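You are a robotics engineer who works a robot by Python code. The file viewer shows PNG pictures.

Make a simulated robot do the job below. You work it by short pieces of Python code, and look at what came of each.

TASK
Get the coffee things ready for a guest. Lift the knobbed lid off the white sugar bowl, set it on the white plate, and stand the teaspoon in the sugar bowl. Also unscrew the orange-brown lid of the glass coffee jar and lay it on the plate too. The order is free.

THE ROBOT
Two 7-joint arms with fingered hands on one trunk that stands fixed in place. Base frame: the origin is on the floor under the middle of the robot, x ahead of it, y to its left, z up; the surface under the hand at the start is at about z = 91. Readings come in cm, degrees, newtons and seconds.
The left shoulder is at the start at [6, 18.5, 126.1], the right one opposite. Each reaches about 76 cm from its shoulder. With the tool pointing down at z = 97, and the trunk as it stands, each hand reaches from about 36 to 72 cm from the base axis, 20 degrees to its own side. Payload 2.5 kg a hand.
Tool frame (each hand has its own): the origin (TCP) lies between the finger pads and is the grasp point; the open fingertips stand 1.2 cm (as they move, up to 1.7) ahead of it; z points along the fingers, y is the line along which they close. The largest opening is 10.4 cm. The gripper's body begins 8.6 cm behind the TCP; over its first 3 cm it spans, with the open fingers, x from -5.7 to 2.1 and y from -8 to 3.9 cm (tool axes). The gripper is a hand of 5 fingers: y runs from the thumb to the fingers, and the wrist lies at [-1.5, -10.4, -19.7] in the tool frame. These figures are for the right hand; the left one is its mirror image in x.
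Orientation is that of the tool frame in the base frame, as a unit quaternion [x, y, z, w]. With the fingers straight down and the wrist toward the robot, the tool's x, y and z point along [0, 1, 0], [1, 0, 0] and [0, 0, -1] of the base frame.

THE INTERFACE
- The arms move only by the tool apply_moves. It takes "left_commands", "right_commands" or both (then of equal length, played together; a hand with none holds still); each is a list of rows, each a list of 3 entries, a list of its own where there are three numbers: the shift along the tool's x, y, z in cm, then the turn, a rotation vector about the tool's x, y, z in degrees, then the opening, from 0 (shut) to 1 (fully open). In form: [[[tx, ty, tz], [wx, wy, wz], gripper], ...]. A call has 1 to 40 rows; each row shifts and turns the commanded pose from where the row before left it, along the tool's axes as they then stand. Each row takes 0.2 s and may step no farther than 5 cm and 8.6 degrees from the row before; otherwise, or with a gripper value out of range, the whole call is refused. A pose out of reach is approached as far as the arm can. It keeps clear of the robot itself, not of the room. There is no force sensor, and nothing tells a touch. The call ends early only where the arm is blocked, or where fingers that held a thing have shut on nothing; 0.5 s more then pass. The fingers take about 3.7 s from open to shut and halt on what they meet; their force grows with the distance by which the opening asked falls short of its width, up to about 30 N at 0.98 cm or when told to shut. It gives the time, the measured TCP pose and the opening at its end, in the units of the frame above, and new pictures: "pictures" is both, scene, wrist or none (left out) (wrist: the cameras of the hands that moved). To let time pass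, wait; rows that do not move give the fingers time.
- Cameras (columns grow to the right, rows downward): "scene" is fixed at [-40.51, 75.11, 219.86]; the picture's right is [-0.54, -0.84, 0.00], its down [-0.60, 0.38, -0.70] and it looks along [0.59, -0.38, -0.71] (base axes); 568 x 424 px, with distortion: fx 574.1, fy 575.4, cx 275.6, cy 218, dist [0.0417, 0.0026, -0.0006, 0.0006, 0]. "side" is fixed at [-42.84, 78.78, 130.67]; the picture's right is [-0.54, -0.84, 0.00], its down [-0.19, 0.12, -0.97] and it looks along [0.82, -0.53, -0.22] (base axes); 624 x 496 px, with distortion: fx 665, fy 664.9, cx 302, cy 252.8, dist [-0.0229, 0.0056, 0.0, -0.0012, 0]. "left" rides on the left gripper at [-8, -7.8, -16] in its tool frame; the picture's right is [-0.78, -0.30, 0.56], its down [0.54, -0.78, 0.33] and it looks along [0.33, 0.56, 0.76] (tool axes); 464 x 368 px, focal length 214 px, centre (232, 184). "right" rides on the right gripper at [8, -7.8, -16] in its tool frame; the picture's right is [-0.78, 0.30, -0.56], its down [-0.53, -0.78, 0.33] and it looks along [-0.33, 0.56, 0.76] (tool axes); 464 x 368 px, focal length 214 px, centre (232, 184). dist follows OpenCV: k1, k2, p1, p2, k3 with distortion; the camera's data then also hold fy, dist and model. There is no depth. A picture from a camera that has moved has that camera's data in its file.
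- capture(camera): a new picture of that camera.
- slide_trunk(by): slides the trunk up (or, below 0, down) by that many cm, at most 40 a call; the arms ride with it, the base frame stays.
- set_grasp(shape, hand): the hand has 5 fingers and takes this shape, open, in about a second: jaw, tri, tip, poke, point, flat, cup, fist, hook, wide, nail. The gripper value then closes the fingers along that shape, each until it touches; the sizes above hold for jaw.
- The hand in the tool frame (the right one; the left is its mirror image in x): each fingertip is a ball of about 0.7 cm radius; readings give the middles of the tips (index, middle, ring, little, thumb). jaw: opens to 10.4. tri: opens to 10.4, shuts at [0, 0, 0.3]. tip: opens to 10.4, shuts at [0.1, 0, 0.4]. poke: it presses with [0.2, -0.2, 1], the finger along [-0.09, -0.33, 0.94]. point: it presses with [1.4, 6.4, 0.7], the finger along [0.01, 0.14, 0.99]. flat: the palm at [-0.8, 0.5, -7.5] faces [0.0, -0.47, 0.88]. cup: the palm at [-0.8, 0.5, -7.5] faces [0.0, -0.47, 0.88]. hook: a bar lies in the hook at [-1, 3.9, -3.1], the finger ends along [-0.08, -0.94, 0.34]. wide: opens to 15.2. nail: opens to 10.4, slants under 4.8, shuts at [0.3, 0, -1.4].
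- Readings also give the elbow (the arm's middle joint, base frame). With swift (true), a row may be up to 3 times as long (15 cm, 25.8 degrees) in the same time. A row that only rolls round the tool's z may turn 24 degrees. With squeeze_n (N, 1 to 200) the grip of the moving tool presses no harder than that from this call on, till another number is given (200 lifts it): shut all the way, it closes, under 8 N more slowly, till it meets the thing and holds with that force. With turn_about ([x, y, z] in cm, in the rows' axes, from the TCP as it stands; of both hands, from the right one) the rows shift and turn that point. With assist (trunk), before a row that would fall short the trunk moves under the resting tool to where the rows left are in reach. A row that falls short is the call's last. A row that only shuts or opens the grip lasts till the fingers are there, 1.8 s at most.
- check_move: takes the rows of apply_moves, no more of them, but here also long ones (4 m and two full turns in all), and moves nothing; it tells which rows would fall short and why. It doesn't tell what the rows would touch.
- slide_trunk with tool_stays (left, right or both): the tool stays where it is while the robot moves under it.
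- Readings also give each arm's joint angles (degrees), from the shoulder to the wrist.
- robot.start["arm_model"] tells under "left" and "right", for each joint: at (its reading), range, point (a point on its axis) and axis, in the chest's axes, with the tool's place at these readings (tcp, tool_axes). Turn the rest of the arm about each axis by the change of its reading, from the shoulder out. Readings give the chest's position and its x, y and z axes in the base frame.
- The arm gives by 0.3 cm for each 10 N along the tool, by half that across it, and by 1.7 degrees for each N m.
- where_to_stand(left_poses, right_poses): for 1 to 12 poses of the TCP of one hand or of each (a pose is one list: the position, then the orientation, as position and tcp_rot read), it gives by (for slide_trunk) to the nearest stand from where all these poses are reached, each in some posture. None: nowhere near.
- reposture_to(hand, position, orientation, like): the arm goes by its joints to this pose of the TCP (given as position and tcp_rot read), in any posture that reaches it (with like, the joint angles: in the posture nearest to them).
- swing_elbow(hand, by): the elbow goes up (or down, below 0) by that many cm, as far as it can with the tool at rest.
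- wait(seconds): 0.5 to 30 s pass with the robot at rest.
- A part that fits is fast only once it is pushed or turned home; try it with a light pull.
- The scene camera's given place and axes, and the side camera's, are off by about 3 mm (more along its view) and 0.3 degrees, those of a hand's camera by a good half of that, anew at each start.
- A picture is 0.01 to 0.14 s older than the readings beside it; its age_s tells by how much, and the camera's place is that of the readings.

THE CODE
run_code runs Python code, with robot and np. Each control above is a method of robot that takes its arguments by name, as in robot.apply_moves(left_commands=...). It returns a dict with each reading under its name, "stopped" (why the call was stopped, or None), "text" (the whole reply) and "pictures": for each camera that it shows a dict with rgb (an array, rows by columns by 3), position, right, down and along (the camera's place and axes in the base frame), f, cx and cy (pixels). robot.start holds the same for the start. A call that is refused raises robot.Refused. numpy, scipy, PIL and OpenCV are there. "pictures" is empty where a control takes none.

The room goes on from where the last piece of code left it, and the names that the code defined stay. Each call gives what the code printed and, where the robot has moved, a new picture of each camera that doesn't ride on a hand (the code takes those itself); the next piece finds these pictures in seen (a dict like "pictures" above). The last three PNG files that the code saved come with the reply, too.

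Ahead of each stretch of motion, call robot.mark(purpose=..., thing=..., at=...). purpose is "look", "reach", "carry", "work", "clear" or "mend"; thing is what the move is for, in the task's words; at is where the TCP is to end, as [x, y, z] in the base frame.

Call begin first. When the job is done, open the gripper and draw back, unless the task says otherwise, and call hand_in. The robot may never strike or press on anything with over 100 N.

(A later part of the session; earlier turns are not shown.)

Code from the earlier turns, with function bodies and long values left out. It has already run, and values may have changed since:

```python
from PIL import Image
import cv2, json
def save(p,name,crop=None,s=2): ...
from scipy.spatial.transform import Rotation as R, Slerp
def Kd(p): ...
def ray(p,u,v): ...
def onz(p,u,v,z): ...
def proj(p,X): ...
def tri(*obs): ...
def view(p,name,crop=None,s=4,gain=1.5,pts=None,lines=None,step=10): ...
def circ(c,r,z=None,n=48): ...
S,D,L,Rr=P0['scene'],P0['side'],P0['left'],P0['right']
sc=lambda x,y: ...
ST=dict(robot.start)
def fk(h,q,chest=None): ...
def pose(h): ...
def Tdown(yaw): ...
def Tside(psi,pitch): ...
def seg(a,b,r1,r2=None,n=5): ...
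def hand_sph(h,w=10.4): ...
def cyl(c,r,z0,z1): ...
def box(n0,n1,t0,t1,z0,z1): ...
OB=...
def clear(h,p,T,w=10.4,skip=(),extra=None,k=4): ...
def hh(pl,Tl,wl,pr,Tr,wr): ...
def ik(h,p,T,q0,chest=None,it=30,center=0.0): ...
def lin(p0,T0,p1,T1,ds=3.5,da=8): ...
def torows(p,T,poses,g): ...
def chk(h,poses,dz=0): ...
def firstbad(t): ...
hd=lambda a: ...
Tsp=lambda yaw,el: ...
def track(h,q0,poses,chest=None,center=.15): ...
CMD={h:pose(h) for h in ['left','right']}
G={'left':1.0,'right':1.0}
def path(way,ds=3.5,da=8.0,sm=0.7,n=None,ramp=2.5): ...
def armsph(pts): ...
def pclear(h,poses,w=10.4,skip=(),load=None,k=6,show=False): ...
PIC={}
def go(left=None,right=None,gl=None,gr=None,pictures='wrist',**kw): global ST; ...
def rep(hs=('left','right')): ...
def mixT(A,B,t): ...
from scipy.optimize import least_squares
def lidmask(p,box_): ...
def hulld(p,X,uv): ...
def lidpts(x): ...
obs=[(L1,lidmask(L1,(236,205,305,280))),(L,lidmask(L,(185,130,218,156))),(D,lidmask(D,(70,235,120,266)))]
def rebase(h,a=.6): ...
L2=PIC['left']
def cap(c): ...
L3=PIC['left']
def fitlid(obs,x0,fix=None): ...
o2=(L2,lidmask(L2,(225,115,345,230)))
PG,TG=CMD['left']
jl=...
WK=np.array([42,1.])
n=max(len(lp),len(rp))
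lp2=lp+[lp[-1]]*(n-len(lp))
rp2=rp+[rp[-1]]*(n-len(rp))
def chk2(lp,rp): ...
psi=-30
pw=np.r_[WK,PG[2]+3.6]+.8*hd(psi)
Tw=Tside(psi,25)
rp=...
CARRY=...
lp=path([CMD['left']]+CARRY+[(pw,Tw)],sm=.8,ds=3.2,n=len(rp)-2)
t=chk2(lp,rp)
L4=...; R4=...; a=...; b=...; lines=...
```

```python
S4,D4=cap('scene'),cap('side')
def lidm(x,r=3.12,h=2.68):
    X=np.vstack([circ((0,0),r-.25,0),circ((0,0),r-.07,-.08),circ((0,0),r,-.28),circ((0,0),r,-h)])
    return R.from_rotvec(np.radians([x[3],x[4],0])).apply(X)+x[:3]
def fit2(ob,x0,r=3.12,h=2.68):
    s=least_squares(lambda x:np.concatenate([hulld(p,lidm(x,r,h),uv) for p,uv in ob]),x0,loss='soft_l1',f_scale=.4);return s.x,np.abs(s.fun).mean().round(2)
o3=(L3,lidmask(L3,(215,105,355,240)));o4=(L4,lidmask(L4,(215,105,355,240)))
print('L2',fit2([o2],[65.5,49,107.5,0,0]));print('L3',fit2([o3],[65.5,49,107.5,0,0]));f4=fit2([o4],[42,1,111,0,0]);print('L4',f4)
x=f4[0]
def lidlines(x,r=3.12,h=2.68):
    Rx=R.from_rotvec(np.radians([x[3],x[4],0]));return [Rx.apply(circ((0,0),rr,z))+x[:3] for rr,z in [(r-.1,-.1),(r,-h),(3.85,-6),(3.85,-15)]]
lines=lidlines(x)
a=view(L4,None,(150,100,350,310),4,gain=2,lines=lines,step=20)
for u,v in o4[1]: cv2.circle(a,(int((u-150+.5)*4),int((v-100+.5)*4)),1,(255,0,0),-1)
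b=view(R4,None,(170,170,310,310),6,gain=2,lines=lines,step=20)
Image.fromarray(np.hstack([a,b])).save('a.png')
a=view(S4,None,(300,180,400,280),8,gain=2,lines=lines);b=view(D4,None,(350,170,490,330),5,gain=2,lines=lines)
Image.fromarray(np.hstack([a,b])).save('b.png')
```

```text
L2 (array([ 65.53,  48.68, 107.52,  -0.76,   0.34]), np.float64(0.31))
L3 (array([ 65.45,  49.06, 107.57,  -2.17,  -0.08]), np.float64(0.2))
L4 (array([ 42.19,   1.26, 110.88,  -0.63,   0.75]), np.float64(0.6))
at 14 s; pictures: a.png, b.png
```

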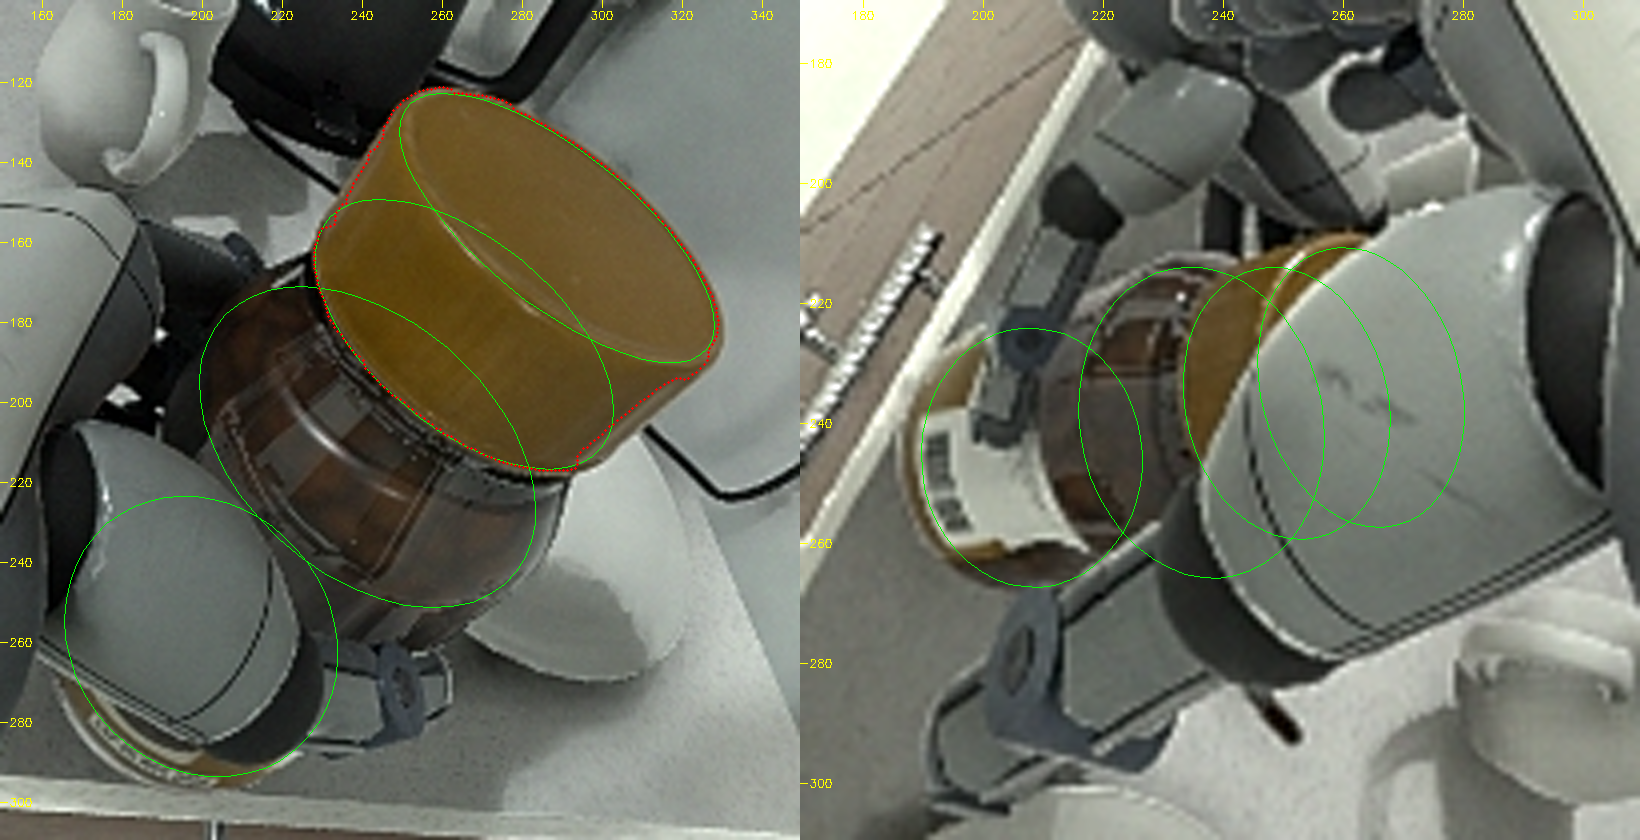

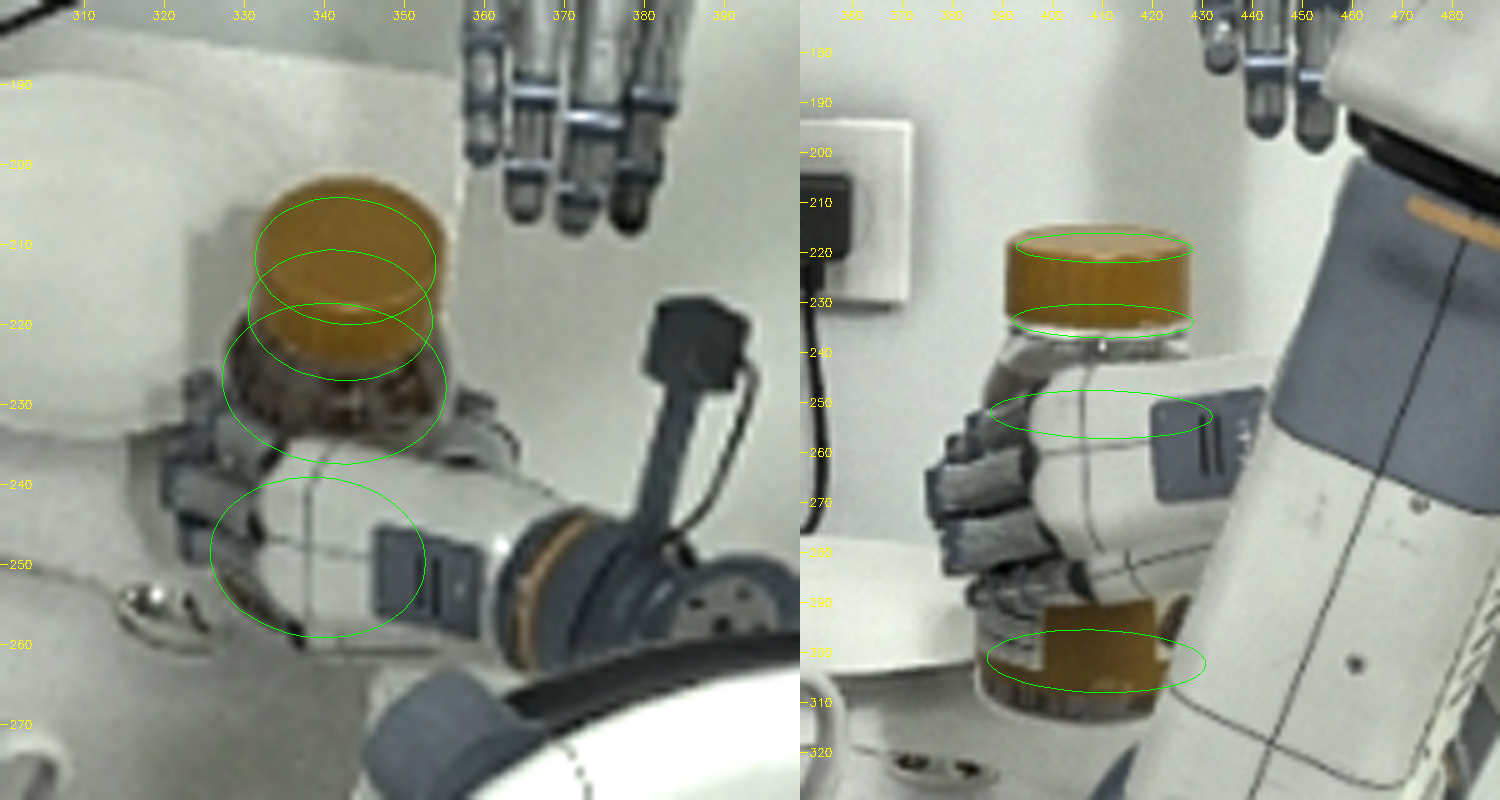

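```python
rebase('right')
LC=np.array([42.1,1.25,109.85]);off=np.array([-.3,0,0])
rpose=lambda y,dz=0:(LC+[0,0,dz]-Tdown(y)@off,Tdown(y))
a=rpose(-220)
rp=path([CMD['right'],(a[0]+[0,0,4.5],a[1]),a],ds=2.2,sm=.6)
sweep=[rpose(y) for y in range(-210,61,10)]
t=robot.check_move(right_commands=torows(*CMD['right'],rp+sweep,.8))['text'].split('\n')[0];print(t)
OB['jarlid']=cyl(LC,3.15,100,111.1)
pclear('right',rp,w=8.8);del OB['jarlid']
print([float(hh(*CMD['left'],7.2,*b,8.8)[0]) for b in rp],[float(hh(*CMD['left'],7.2,*b,6.2)[0]) for b in sweep])
if t.startswith('every'):
    robot.mark(purpose='reach',thing='orange-brown lid of the coffee jar',at=[float(v) for v in a[0]])
    r=go(right=rp,gr=.85)
    L5,R5=cap('left'),PIC['right']
    lines=lidlines(np.array([42.1,1.25,111.05,0,0]))
    a=view(L5,None,None,2,gain=2,lines=lines,step=20);b=view(R5,None,None,2,gain=2,lines=lines,step=20)
    Image.fromarray(np.hstack([a,b])).save('a.png')
```

```text
fk-meas [-0.04  0.08 -0.05] [-0.06 -0.16 -0.02]
every row is in reach
8 rows; end q [ 102.   13. -104.   64.  -38.   87.   86.] max err 0.02 [(1.2, 'jarlid', 'thumb', 7), (12.6, 'sidewall', 'wrist', 0), (12.9, 'mugh', 'finger', 7), (14.3, 'mug', 'finger', 7), (16.7, 'plate', 'thumb', 7), (16.8, 'spoon', 'finger', 7)]
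[4.6, 4.5, 4.8, 5.6, 4.9, 3.1, 1.6, 0.9] [1.6, 1.6, 1.4, 1.4, 1.7, 2.0, 2.4, 2.7, 2.8, 3.1, 3.4, 3.0, 2.7, 2.4, 2.1, 2.0, 1.8, 1.7, 1.7, 1.9, 2.3, 2.7, 3.0, 3.1, 3.3, 3.5, 3.4, 3.0]
right at [ 41.96   1.22 109.95] err [0.05 0.2  0.1 ] rot err [ 0.2  -0.16 -0.2 ] w 8.87 
  q [110.0, 9.8, -119.6, 63.7, -23.0, 82.3, 78.5] elbow [31.36, -21.12, 134.43] 
  tips [[0.58, 4.99, 0.4], [-1.05, 5.11, 0.43], [-2.72, 5.2, -0.02], [-4.28, 5.2, -1.58], [-0.01, -5.18, 0.26]]
clock 16.2 chest [0.01, 0.02, 126.06]
at 16 s; pictures: scene, side, a.png
```

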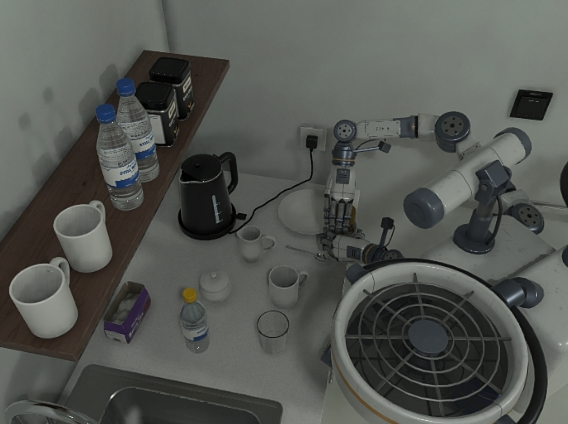

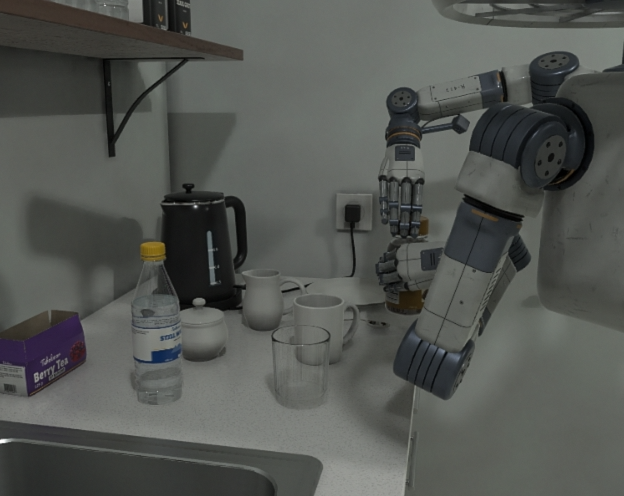

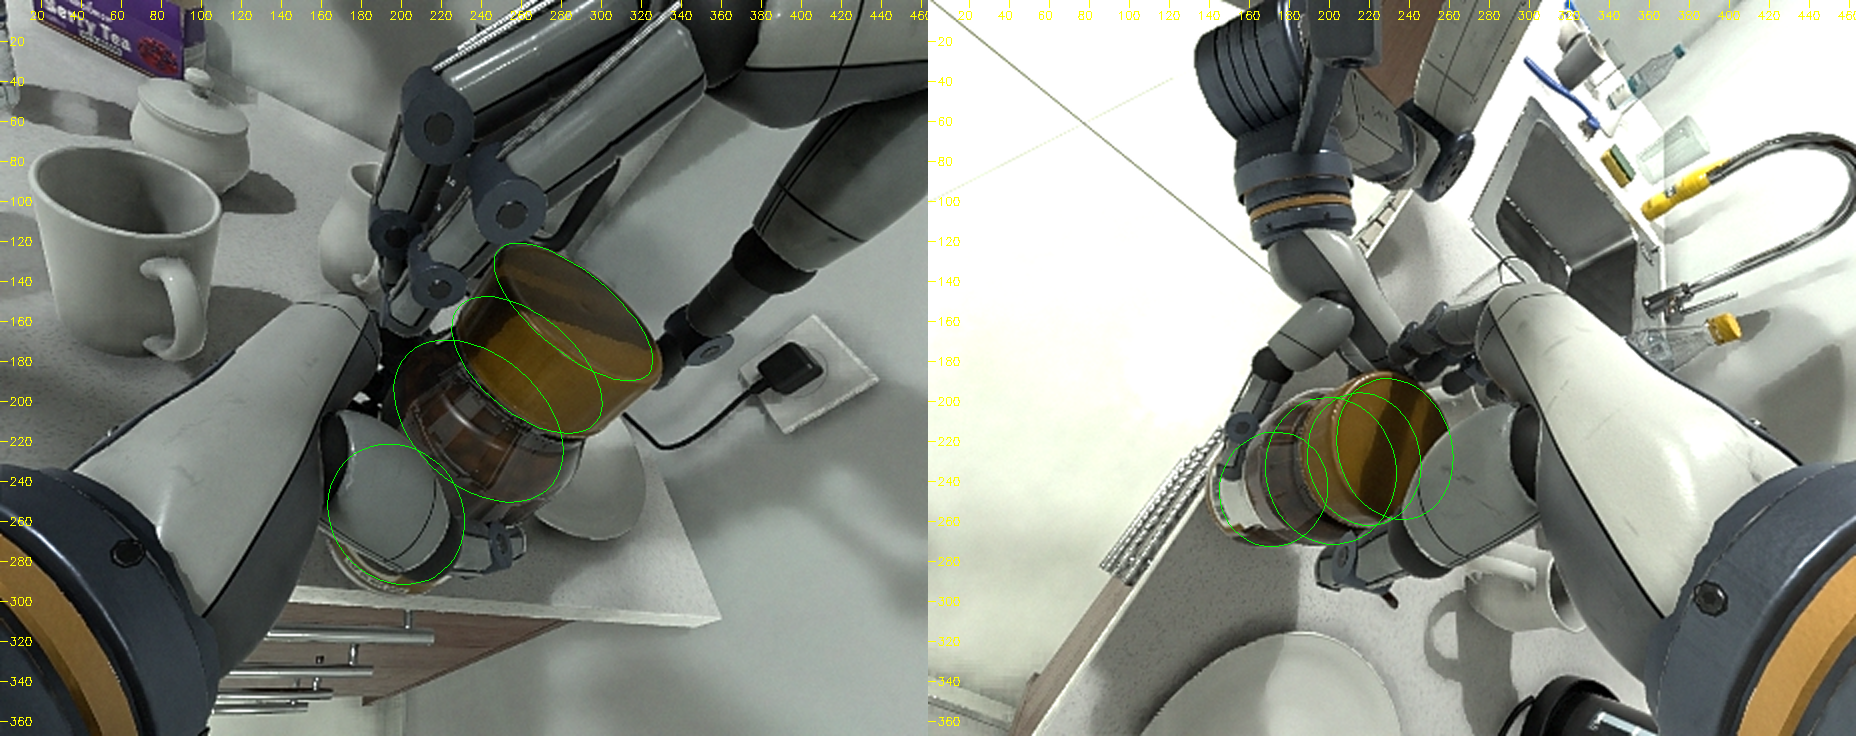

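```python
r=go(right=[CMD['right']],gr=0.0)
rep(['left'])
L6,R6=cap('left'),PIC['right']
p,T=pose('right')
c=p+T@off
lines=lidlines(np.array([c[0],c[1],111.05,0,0]))[:2]
tips=np.array(ST['right_fingertips'])@T.T+p
a=view(L6,None,(170,80,370,280),4.5,gain=2.2,lines=lines,step=20,pts=tips);b=view(R6,None,(140,150,290,300),6,gain=2,lines=lines,step=20,pts=tips)
Image.fromarray(np.hstack([a,b])).save('a.png')
a=view(cap('scene'),None,(300,180,400,280),8,gain=2,lines=lines);b=view(cap('side'),None,(350,170,490,330),5,gain=2,lines=lines)
Image.fromarray(np.hstack([a,b])).save('b.png')
```

```text
right at [ 41.97   1.18 109.98] err [0.06 0.16 0.13] rot err [ 0.1  -0.21 -0.2 ] w 5.12 
  q [110.0, 9.9, -119.6, 63.8, -23.0, 82.4, 78.5] elbow [31.36, -21.12, 134.43] 
  tips [[0.65, 3.53, 0.45], [-1.2, 3.38, 0.4], [-2.64, 2.75, 0.04], [-4.28, 2.96, -1.26], [0.08, -3.83, 0.32]]
clock 18.5 chest [0.01, 0.02, 126.06]
left at [ 42.63   0.72 102.5 ] err [-0.06  0.12  0.  ] rot err [ 0.04 -0.05 -0.08] w 7.09 
  q [11.7, 14.4, -62.2, 123.2, -49.1, -89.3, 137.6] elbow [12.13, 23.53, 100.46] 
  tips [[-0.48, 4.46, 0.63], [1.05, 3.95, 0.39], [2.74, 4.06, -0.01], [4.22, 4.11, -1.21], [0.02, -4.04, 0.36]]
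clock 18.5 chest [0.01, 0.02, 126.06]
at 18 s; pictures: scene, side, a.png, b.png
```

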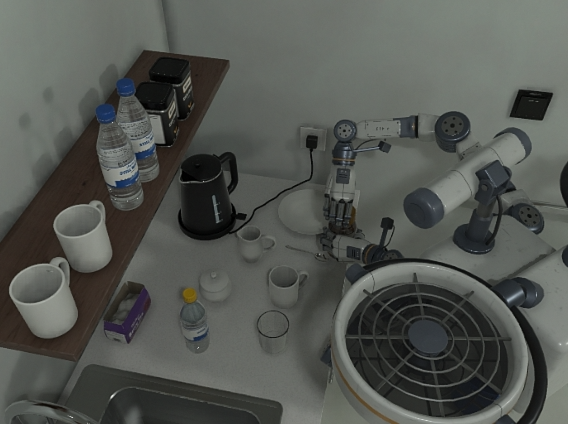

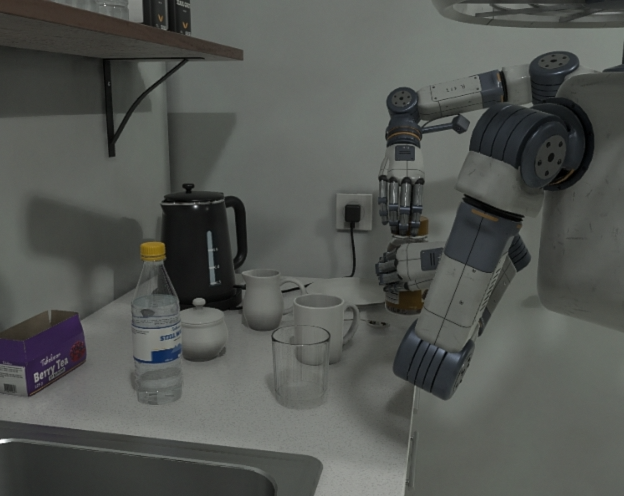

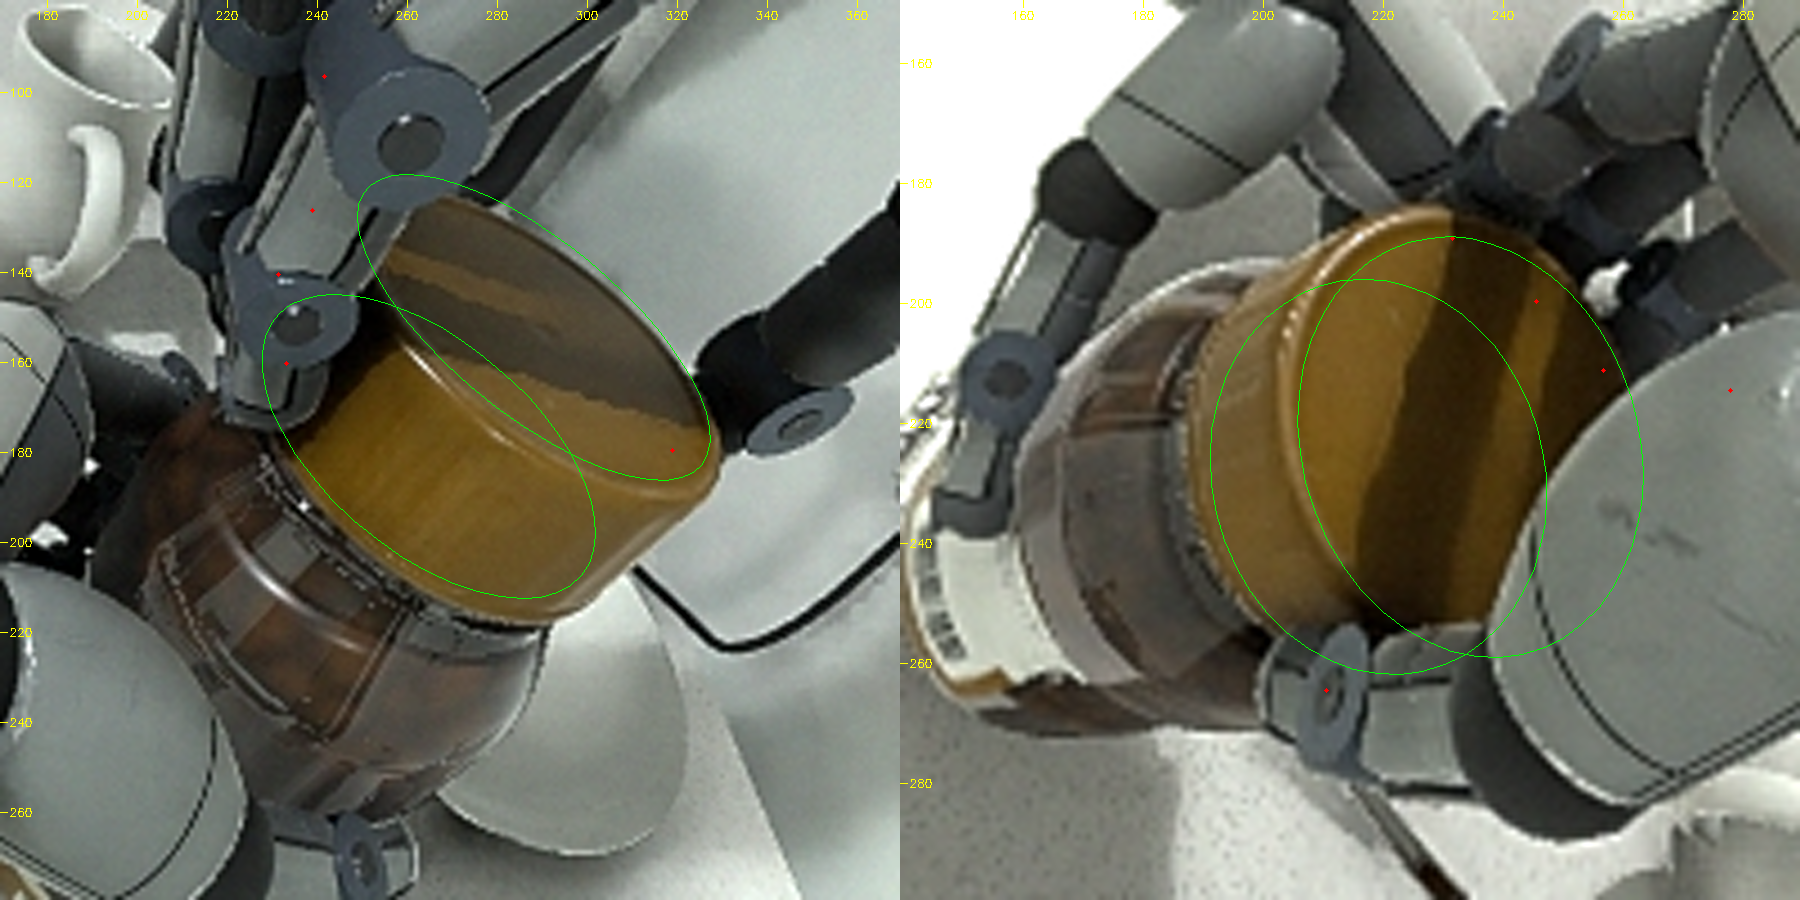

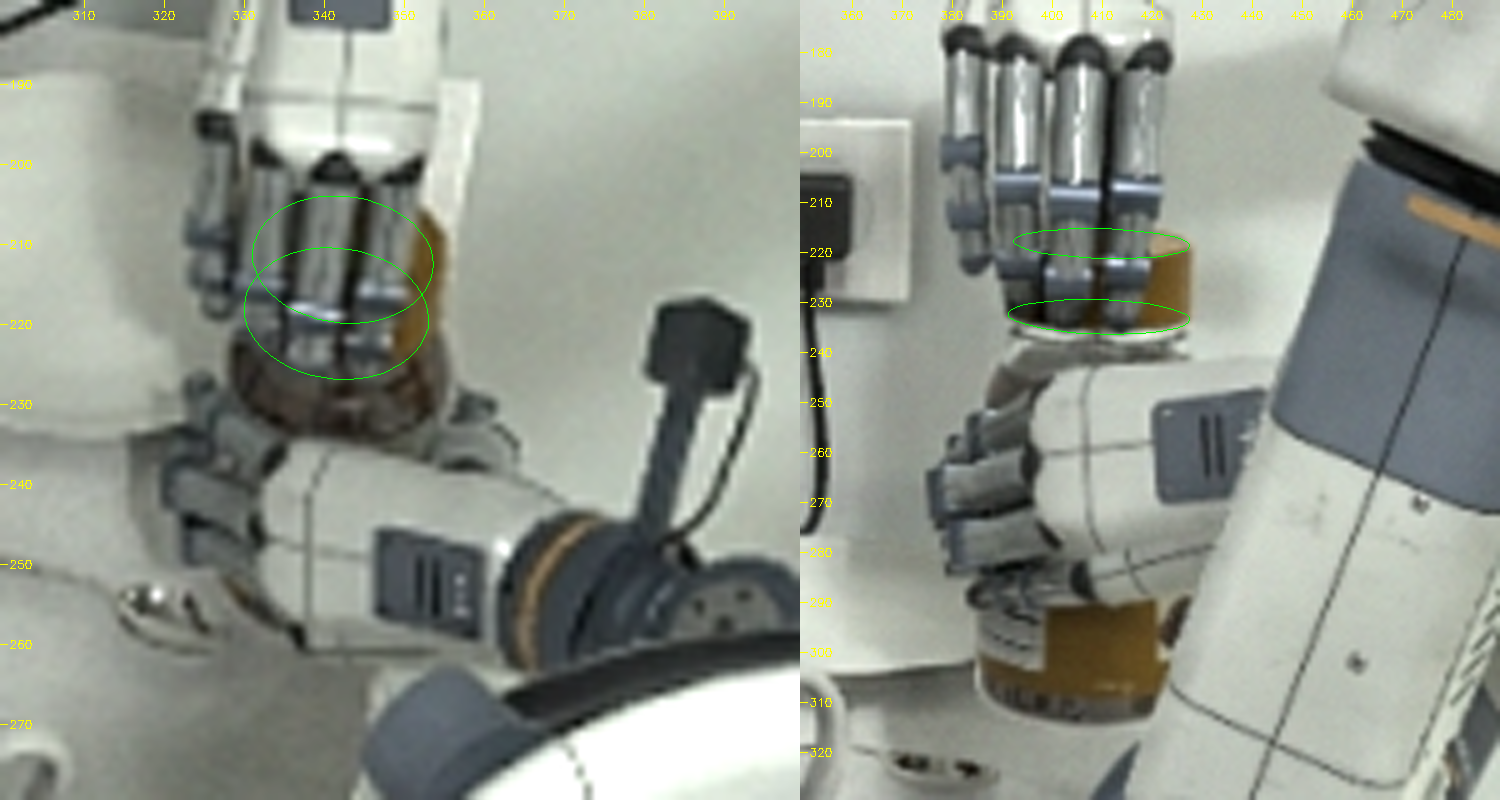

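```python
off=np.array([-.08,-.1,0]);LC=CMD['right'][0]+CMD['right'][1]@off
rise=lambda y:0.4*(y+220)/360
robot.mark(purpose='work',thing='orange-brown lid of the coffee jar',at=[float(v) for v in rpose(60,rise(60))[0]])
ys=-220+np.cumsum([3,5,7,8.4,8.4,8.4,8.4,8.4,8.4,8.4,8.4,8.4,8.4,7,4])
D6=cap('side')
r=go(right=[rpose(y,rise(y)) for y in ys]);print(ys[-1])
rep(['left'])
L7,R7,D7=cap('left'),PIC['right'],cap('side')
a=view(L7,None,(130,80,370,320),3.75,gain=2.2,lines=lines,step=20);b=view(R7,None,(140,150,290,300),6,gain=2,step=20)
Image.fromarray(np.hstack([a,b])).save('a.png')
a=view(D6,None,(350,170,490,330),5,gain=2,lines=lines);b=view(D7,None,(350,170,490,330),5,gain=2,lines=lines)
Image.fromarray(np.hstack([a,b])).save('b.png')
```

```text
right at [ 42.05   0.97 109.96] err [-0.03  0.07 -0.01] rot err [-0.23  0.04 -0.17] w 4.86 
  q [109.2, -13.4, -114.5, 55.9, -63.0, 115.1, -8.6] elbow [30.72, -10.58, 133.93] 
  tips [[0.65, 3.53, 0.45], [-1.06, 3.38, 0.4], [-2.68, 2.48, -0.09], [-4.28, 2.96, -1.26], [0.08, -3.83, 0.32]]
clock 22.0 chest [0.08, -0.06, 126.22]
-109.99999999999999
left at [ 42.68   0.74 102.53] err [-0.01  0.14  0.03] rot err [ 0.32  0.03 -0.04] w 7.14 
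  q [11.7, 14.4, -62.0, 123.2, -48.8, -89.2, 137.4] elbow [12.54, 23.55, 100.72] 
  tips [[-0.68, 4.71, 0.54], [1.26, 3.86, 0.51], [2.75, 3.98, 0.03], [4.22, 4.11, -1.21], [0.02, -4.1, 0.34]]
clock 22.0 chest [0.08, -0.06, 126.22]
at 22 s; pictures: scene, side, a.png, b.png
```

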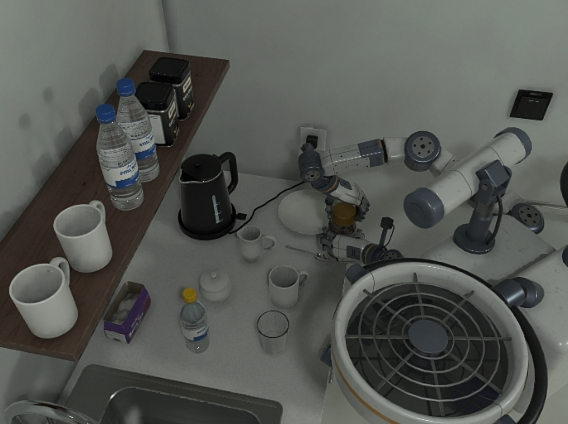

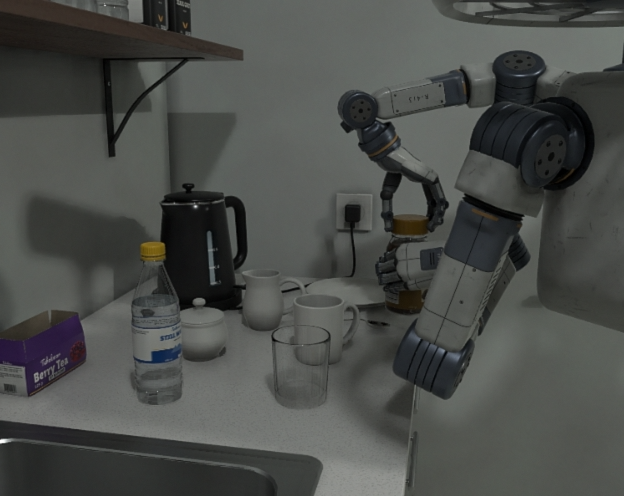

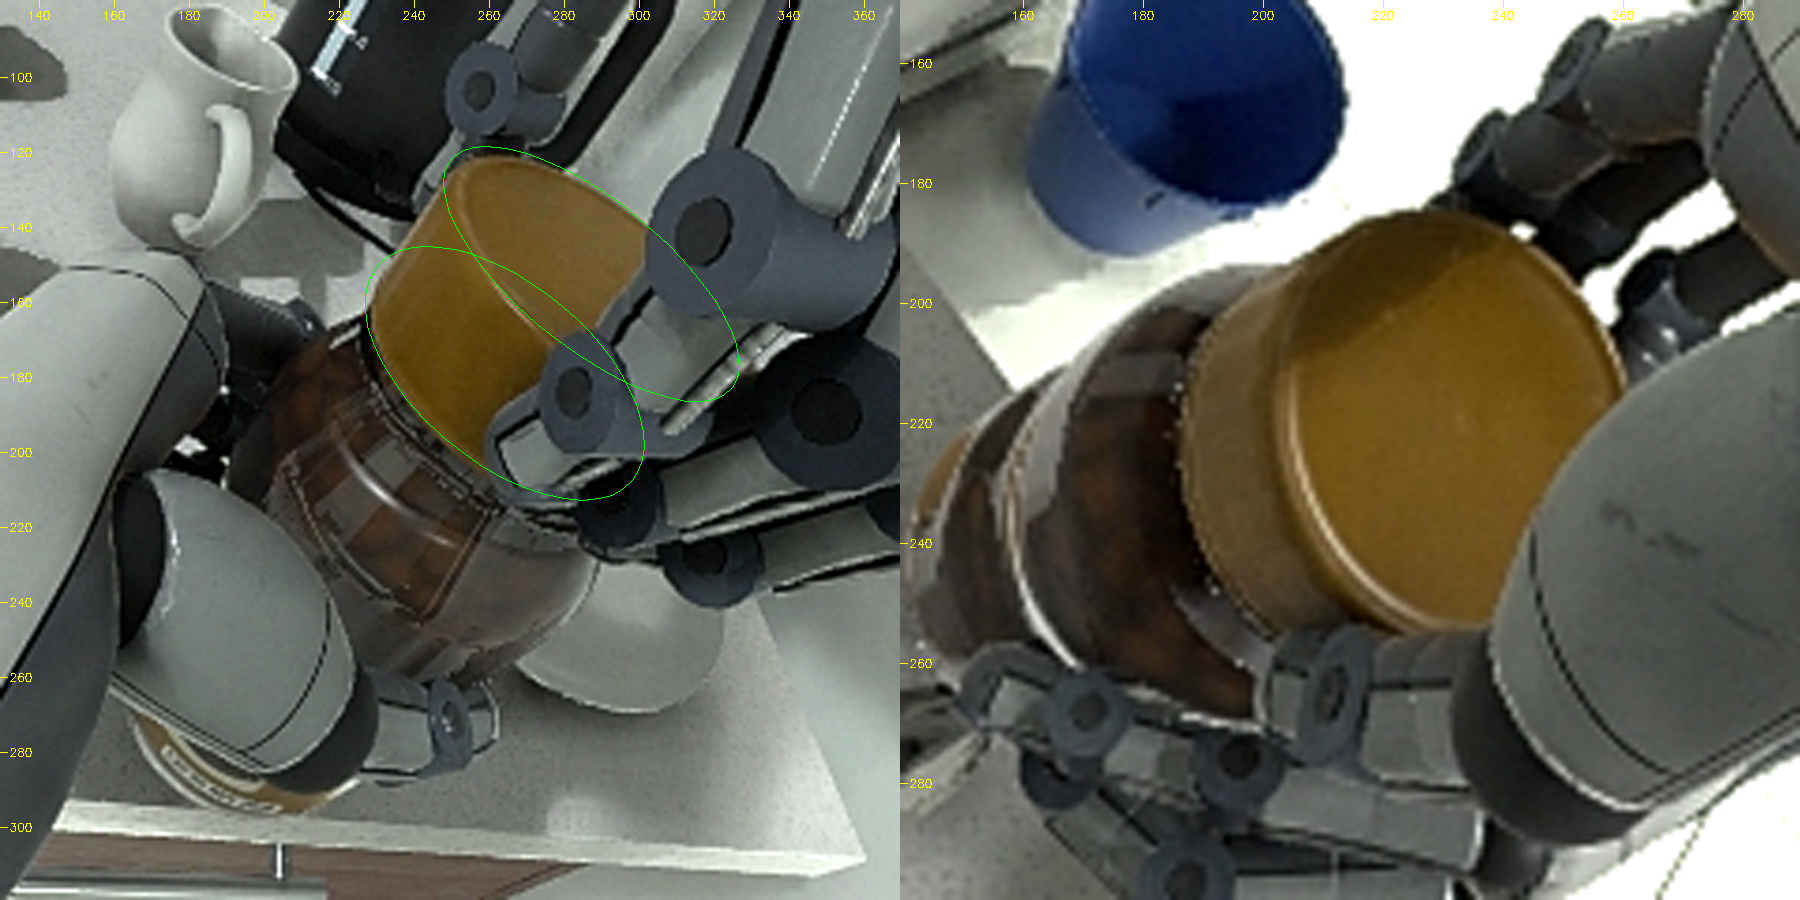

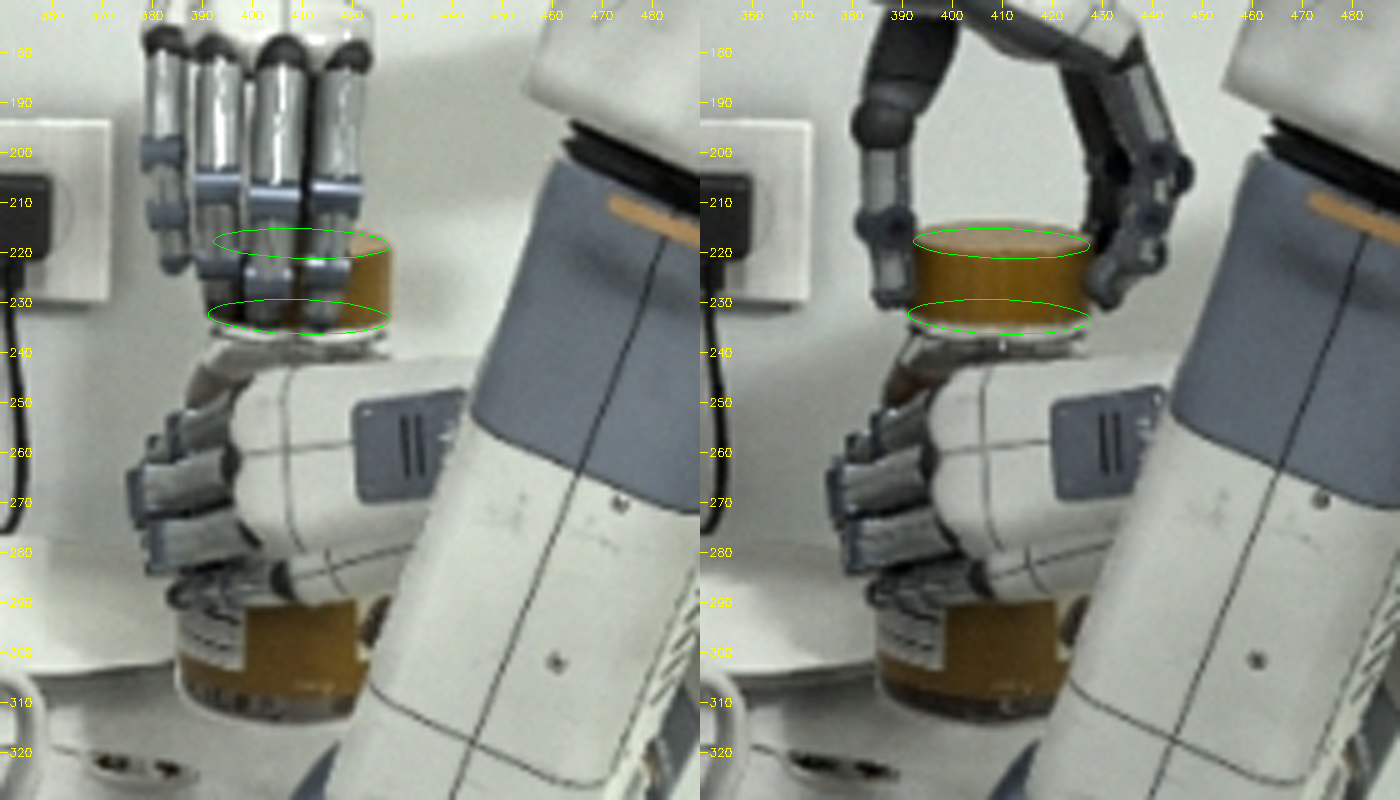

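```python
st=[3,6]+[8.4]*18+[6.5,3.3]
ys=-110+np.cumsum(st)
rp=[rpose(y,rise(y)) for y in ys];rp+=[rpose(ys[-1],rise(ys[-1])+.4)]
t=robot.check_move(right_commands=torows(*CMD['right'],rp,0))['text'].split('\n')[0];print(t,ys[-1])
if t.startswith('every'):
    r=go(right=rp)
    rep(['left'])
    L8,R8,D8=cap('left'),PIC['right'],cap('side')
    a=view(L8,None,(130,80,370,320),3.75,gain=2.2,lines=lines,step=20);b=view(R8,None,(140,150,290,300),6,gain=2,step=20)
    Image.fromarray(np.hstack([a,b])).save('a.png')
    a=view(D7,None,(350,170,490,330),5,gain=2,lines=lines);b=view(D8,None,(350,170,490,330),5,gain=2,lines=lines)
    Image.fromarray(np.hstack([a,b])).save('b.png')
```

```text
every row is in reach 60.00000000000006
right at [ 42.11   1.23 110.6 ] err [0.09 0.09 0.04] rot err [ 0.22 -0.06 -0.27] w 4.86 
  q [106.9, 35.6, -101.5, 109.6, -87.4, 48.1, -163.5] elbow [28.07, -32.59, 132.34] 
  tips [[0.65, 3.53, 0.45], [-1.06, 3.38, 0.4], [-2.72, 2.59, -0.01], [-4.28, 2.96, -1.26], [-0.1, -3.84, 0.37]]
clock 27.1 chest [0.08, -0.05, 126.21]
left at [ 42.66   0.69 102.52] err [-0.03  0.09  0.02] rot err [ 0.01  0.22 -0.15] w 6.95 
  q [11.7, 14.4, -62.0, 123.2, -48.6, -89.2, 137.4] elbow [12.19, 23.35, 100.41] 
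  tips [[-0.5, 4.61, 0.62], [1.26, 3.86, 0.51], [2.83, 4.15, 0.02], [4.22, 4.11, -1.21], [0.12, -4.05, 0.31]]
clock 27.1 chest [0.08, -0.05, 126.21]
at 27 s; pictures: scene, side, a.png, b.png
```

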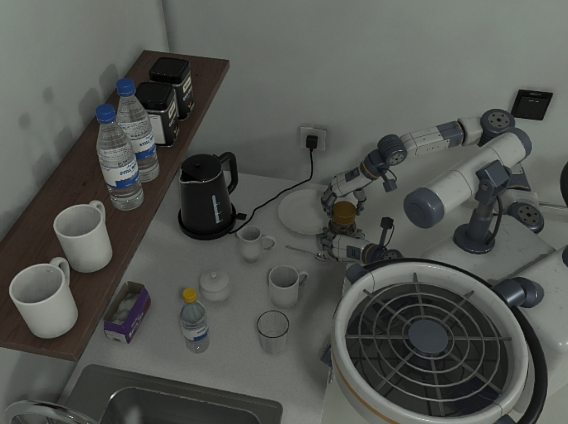

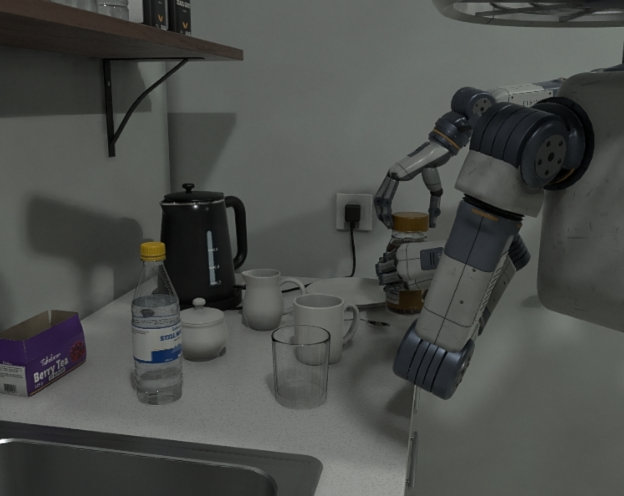

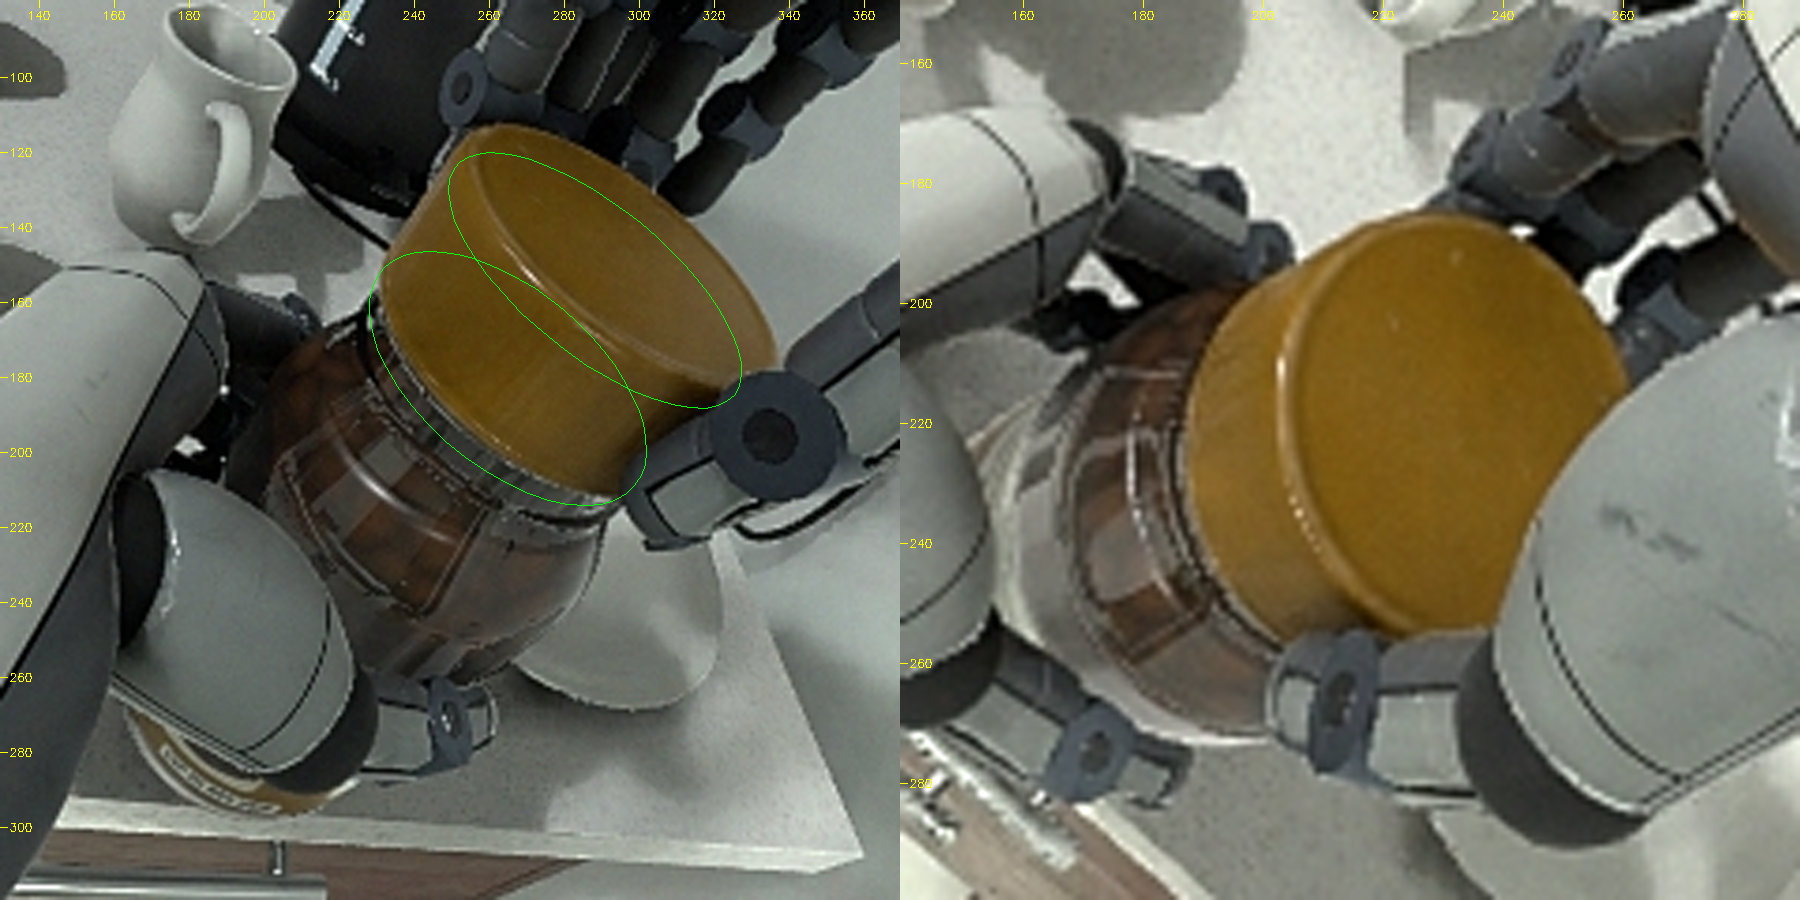

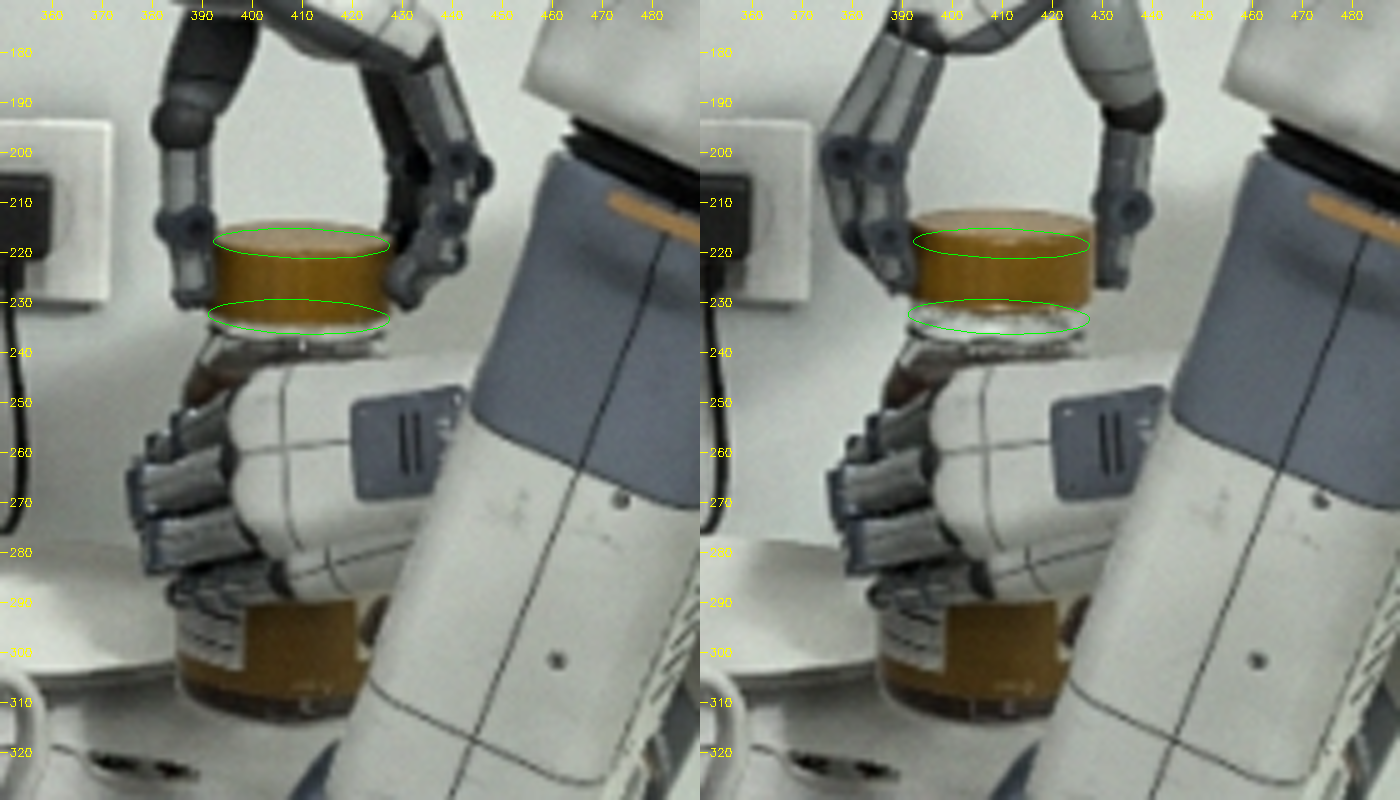

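```python
S8=cap('scene')
rimR0=np.array([[170,182.2],[150,187],[134,203],[126.7,227],[133,251],[150,267.5],[170,272.7],[192,267],[208,249.5],[213.8,227],[208.5,204.7],[193,188.5]])
for z in [92.5,93,93.5]:
    X=np.array([onz(Rr,u,v,z) for u,v in rimR0]);s=least_squares(lambda x:np.hypot(X[:,0]-x[0],X[:,1]-x[1])-x[2],[61,-1,10]);print(z,s.x,np.abs(s.fun).max())
PL=np.array([61.4,-1.95])
lines=[circ(PL,9.75,93),circ(PL,6,91.6)]
a=view(R8,None,None,2,gain=1.6,lines=lines,step=20);b=view(R4,None,(100,184,332,368),4,gain=1.8,lines=lines,step=20)
Image.fromarray(np.hstack([a,b])).save('a.png')
a=view(L8,None,(250,190,340,280),8,gain=2.2,lines=lines);b=view(S8,None,(260,165,350,255),8,gain=2,lines=lines)
Image.fromarray(np.hstack([a,b])).save('b.png')
im=Rr['rgb'][170:290,110:230].astype(float).mean(2);im=cv2.GaussianBlur(im,(0,0),.8);lo,hi=np.percentile(im,[8,99.5]);im=np.clip((im-lo)/(hi-lo),0,1)*255
Image.fromarray(cv2.resize(im.astype(np.uint8),None,fx=7,fy=7,interpolation=cv2.INTER_CUBIC)).save('c.png')
```

```text
92.5 [61.97 -1.85 10.12] 0.16262066498215333
93 [61.8  -1.73 10.01] 0.16089944760614294
93.5 [61.63 -1.62  9.9 ] 0.1591782315457415
at 27 s; pictures: a.png, b.png, c.png
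```

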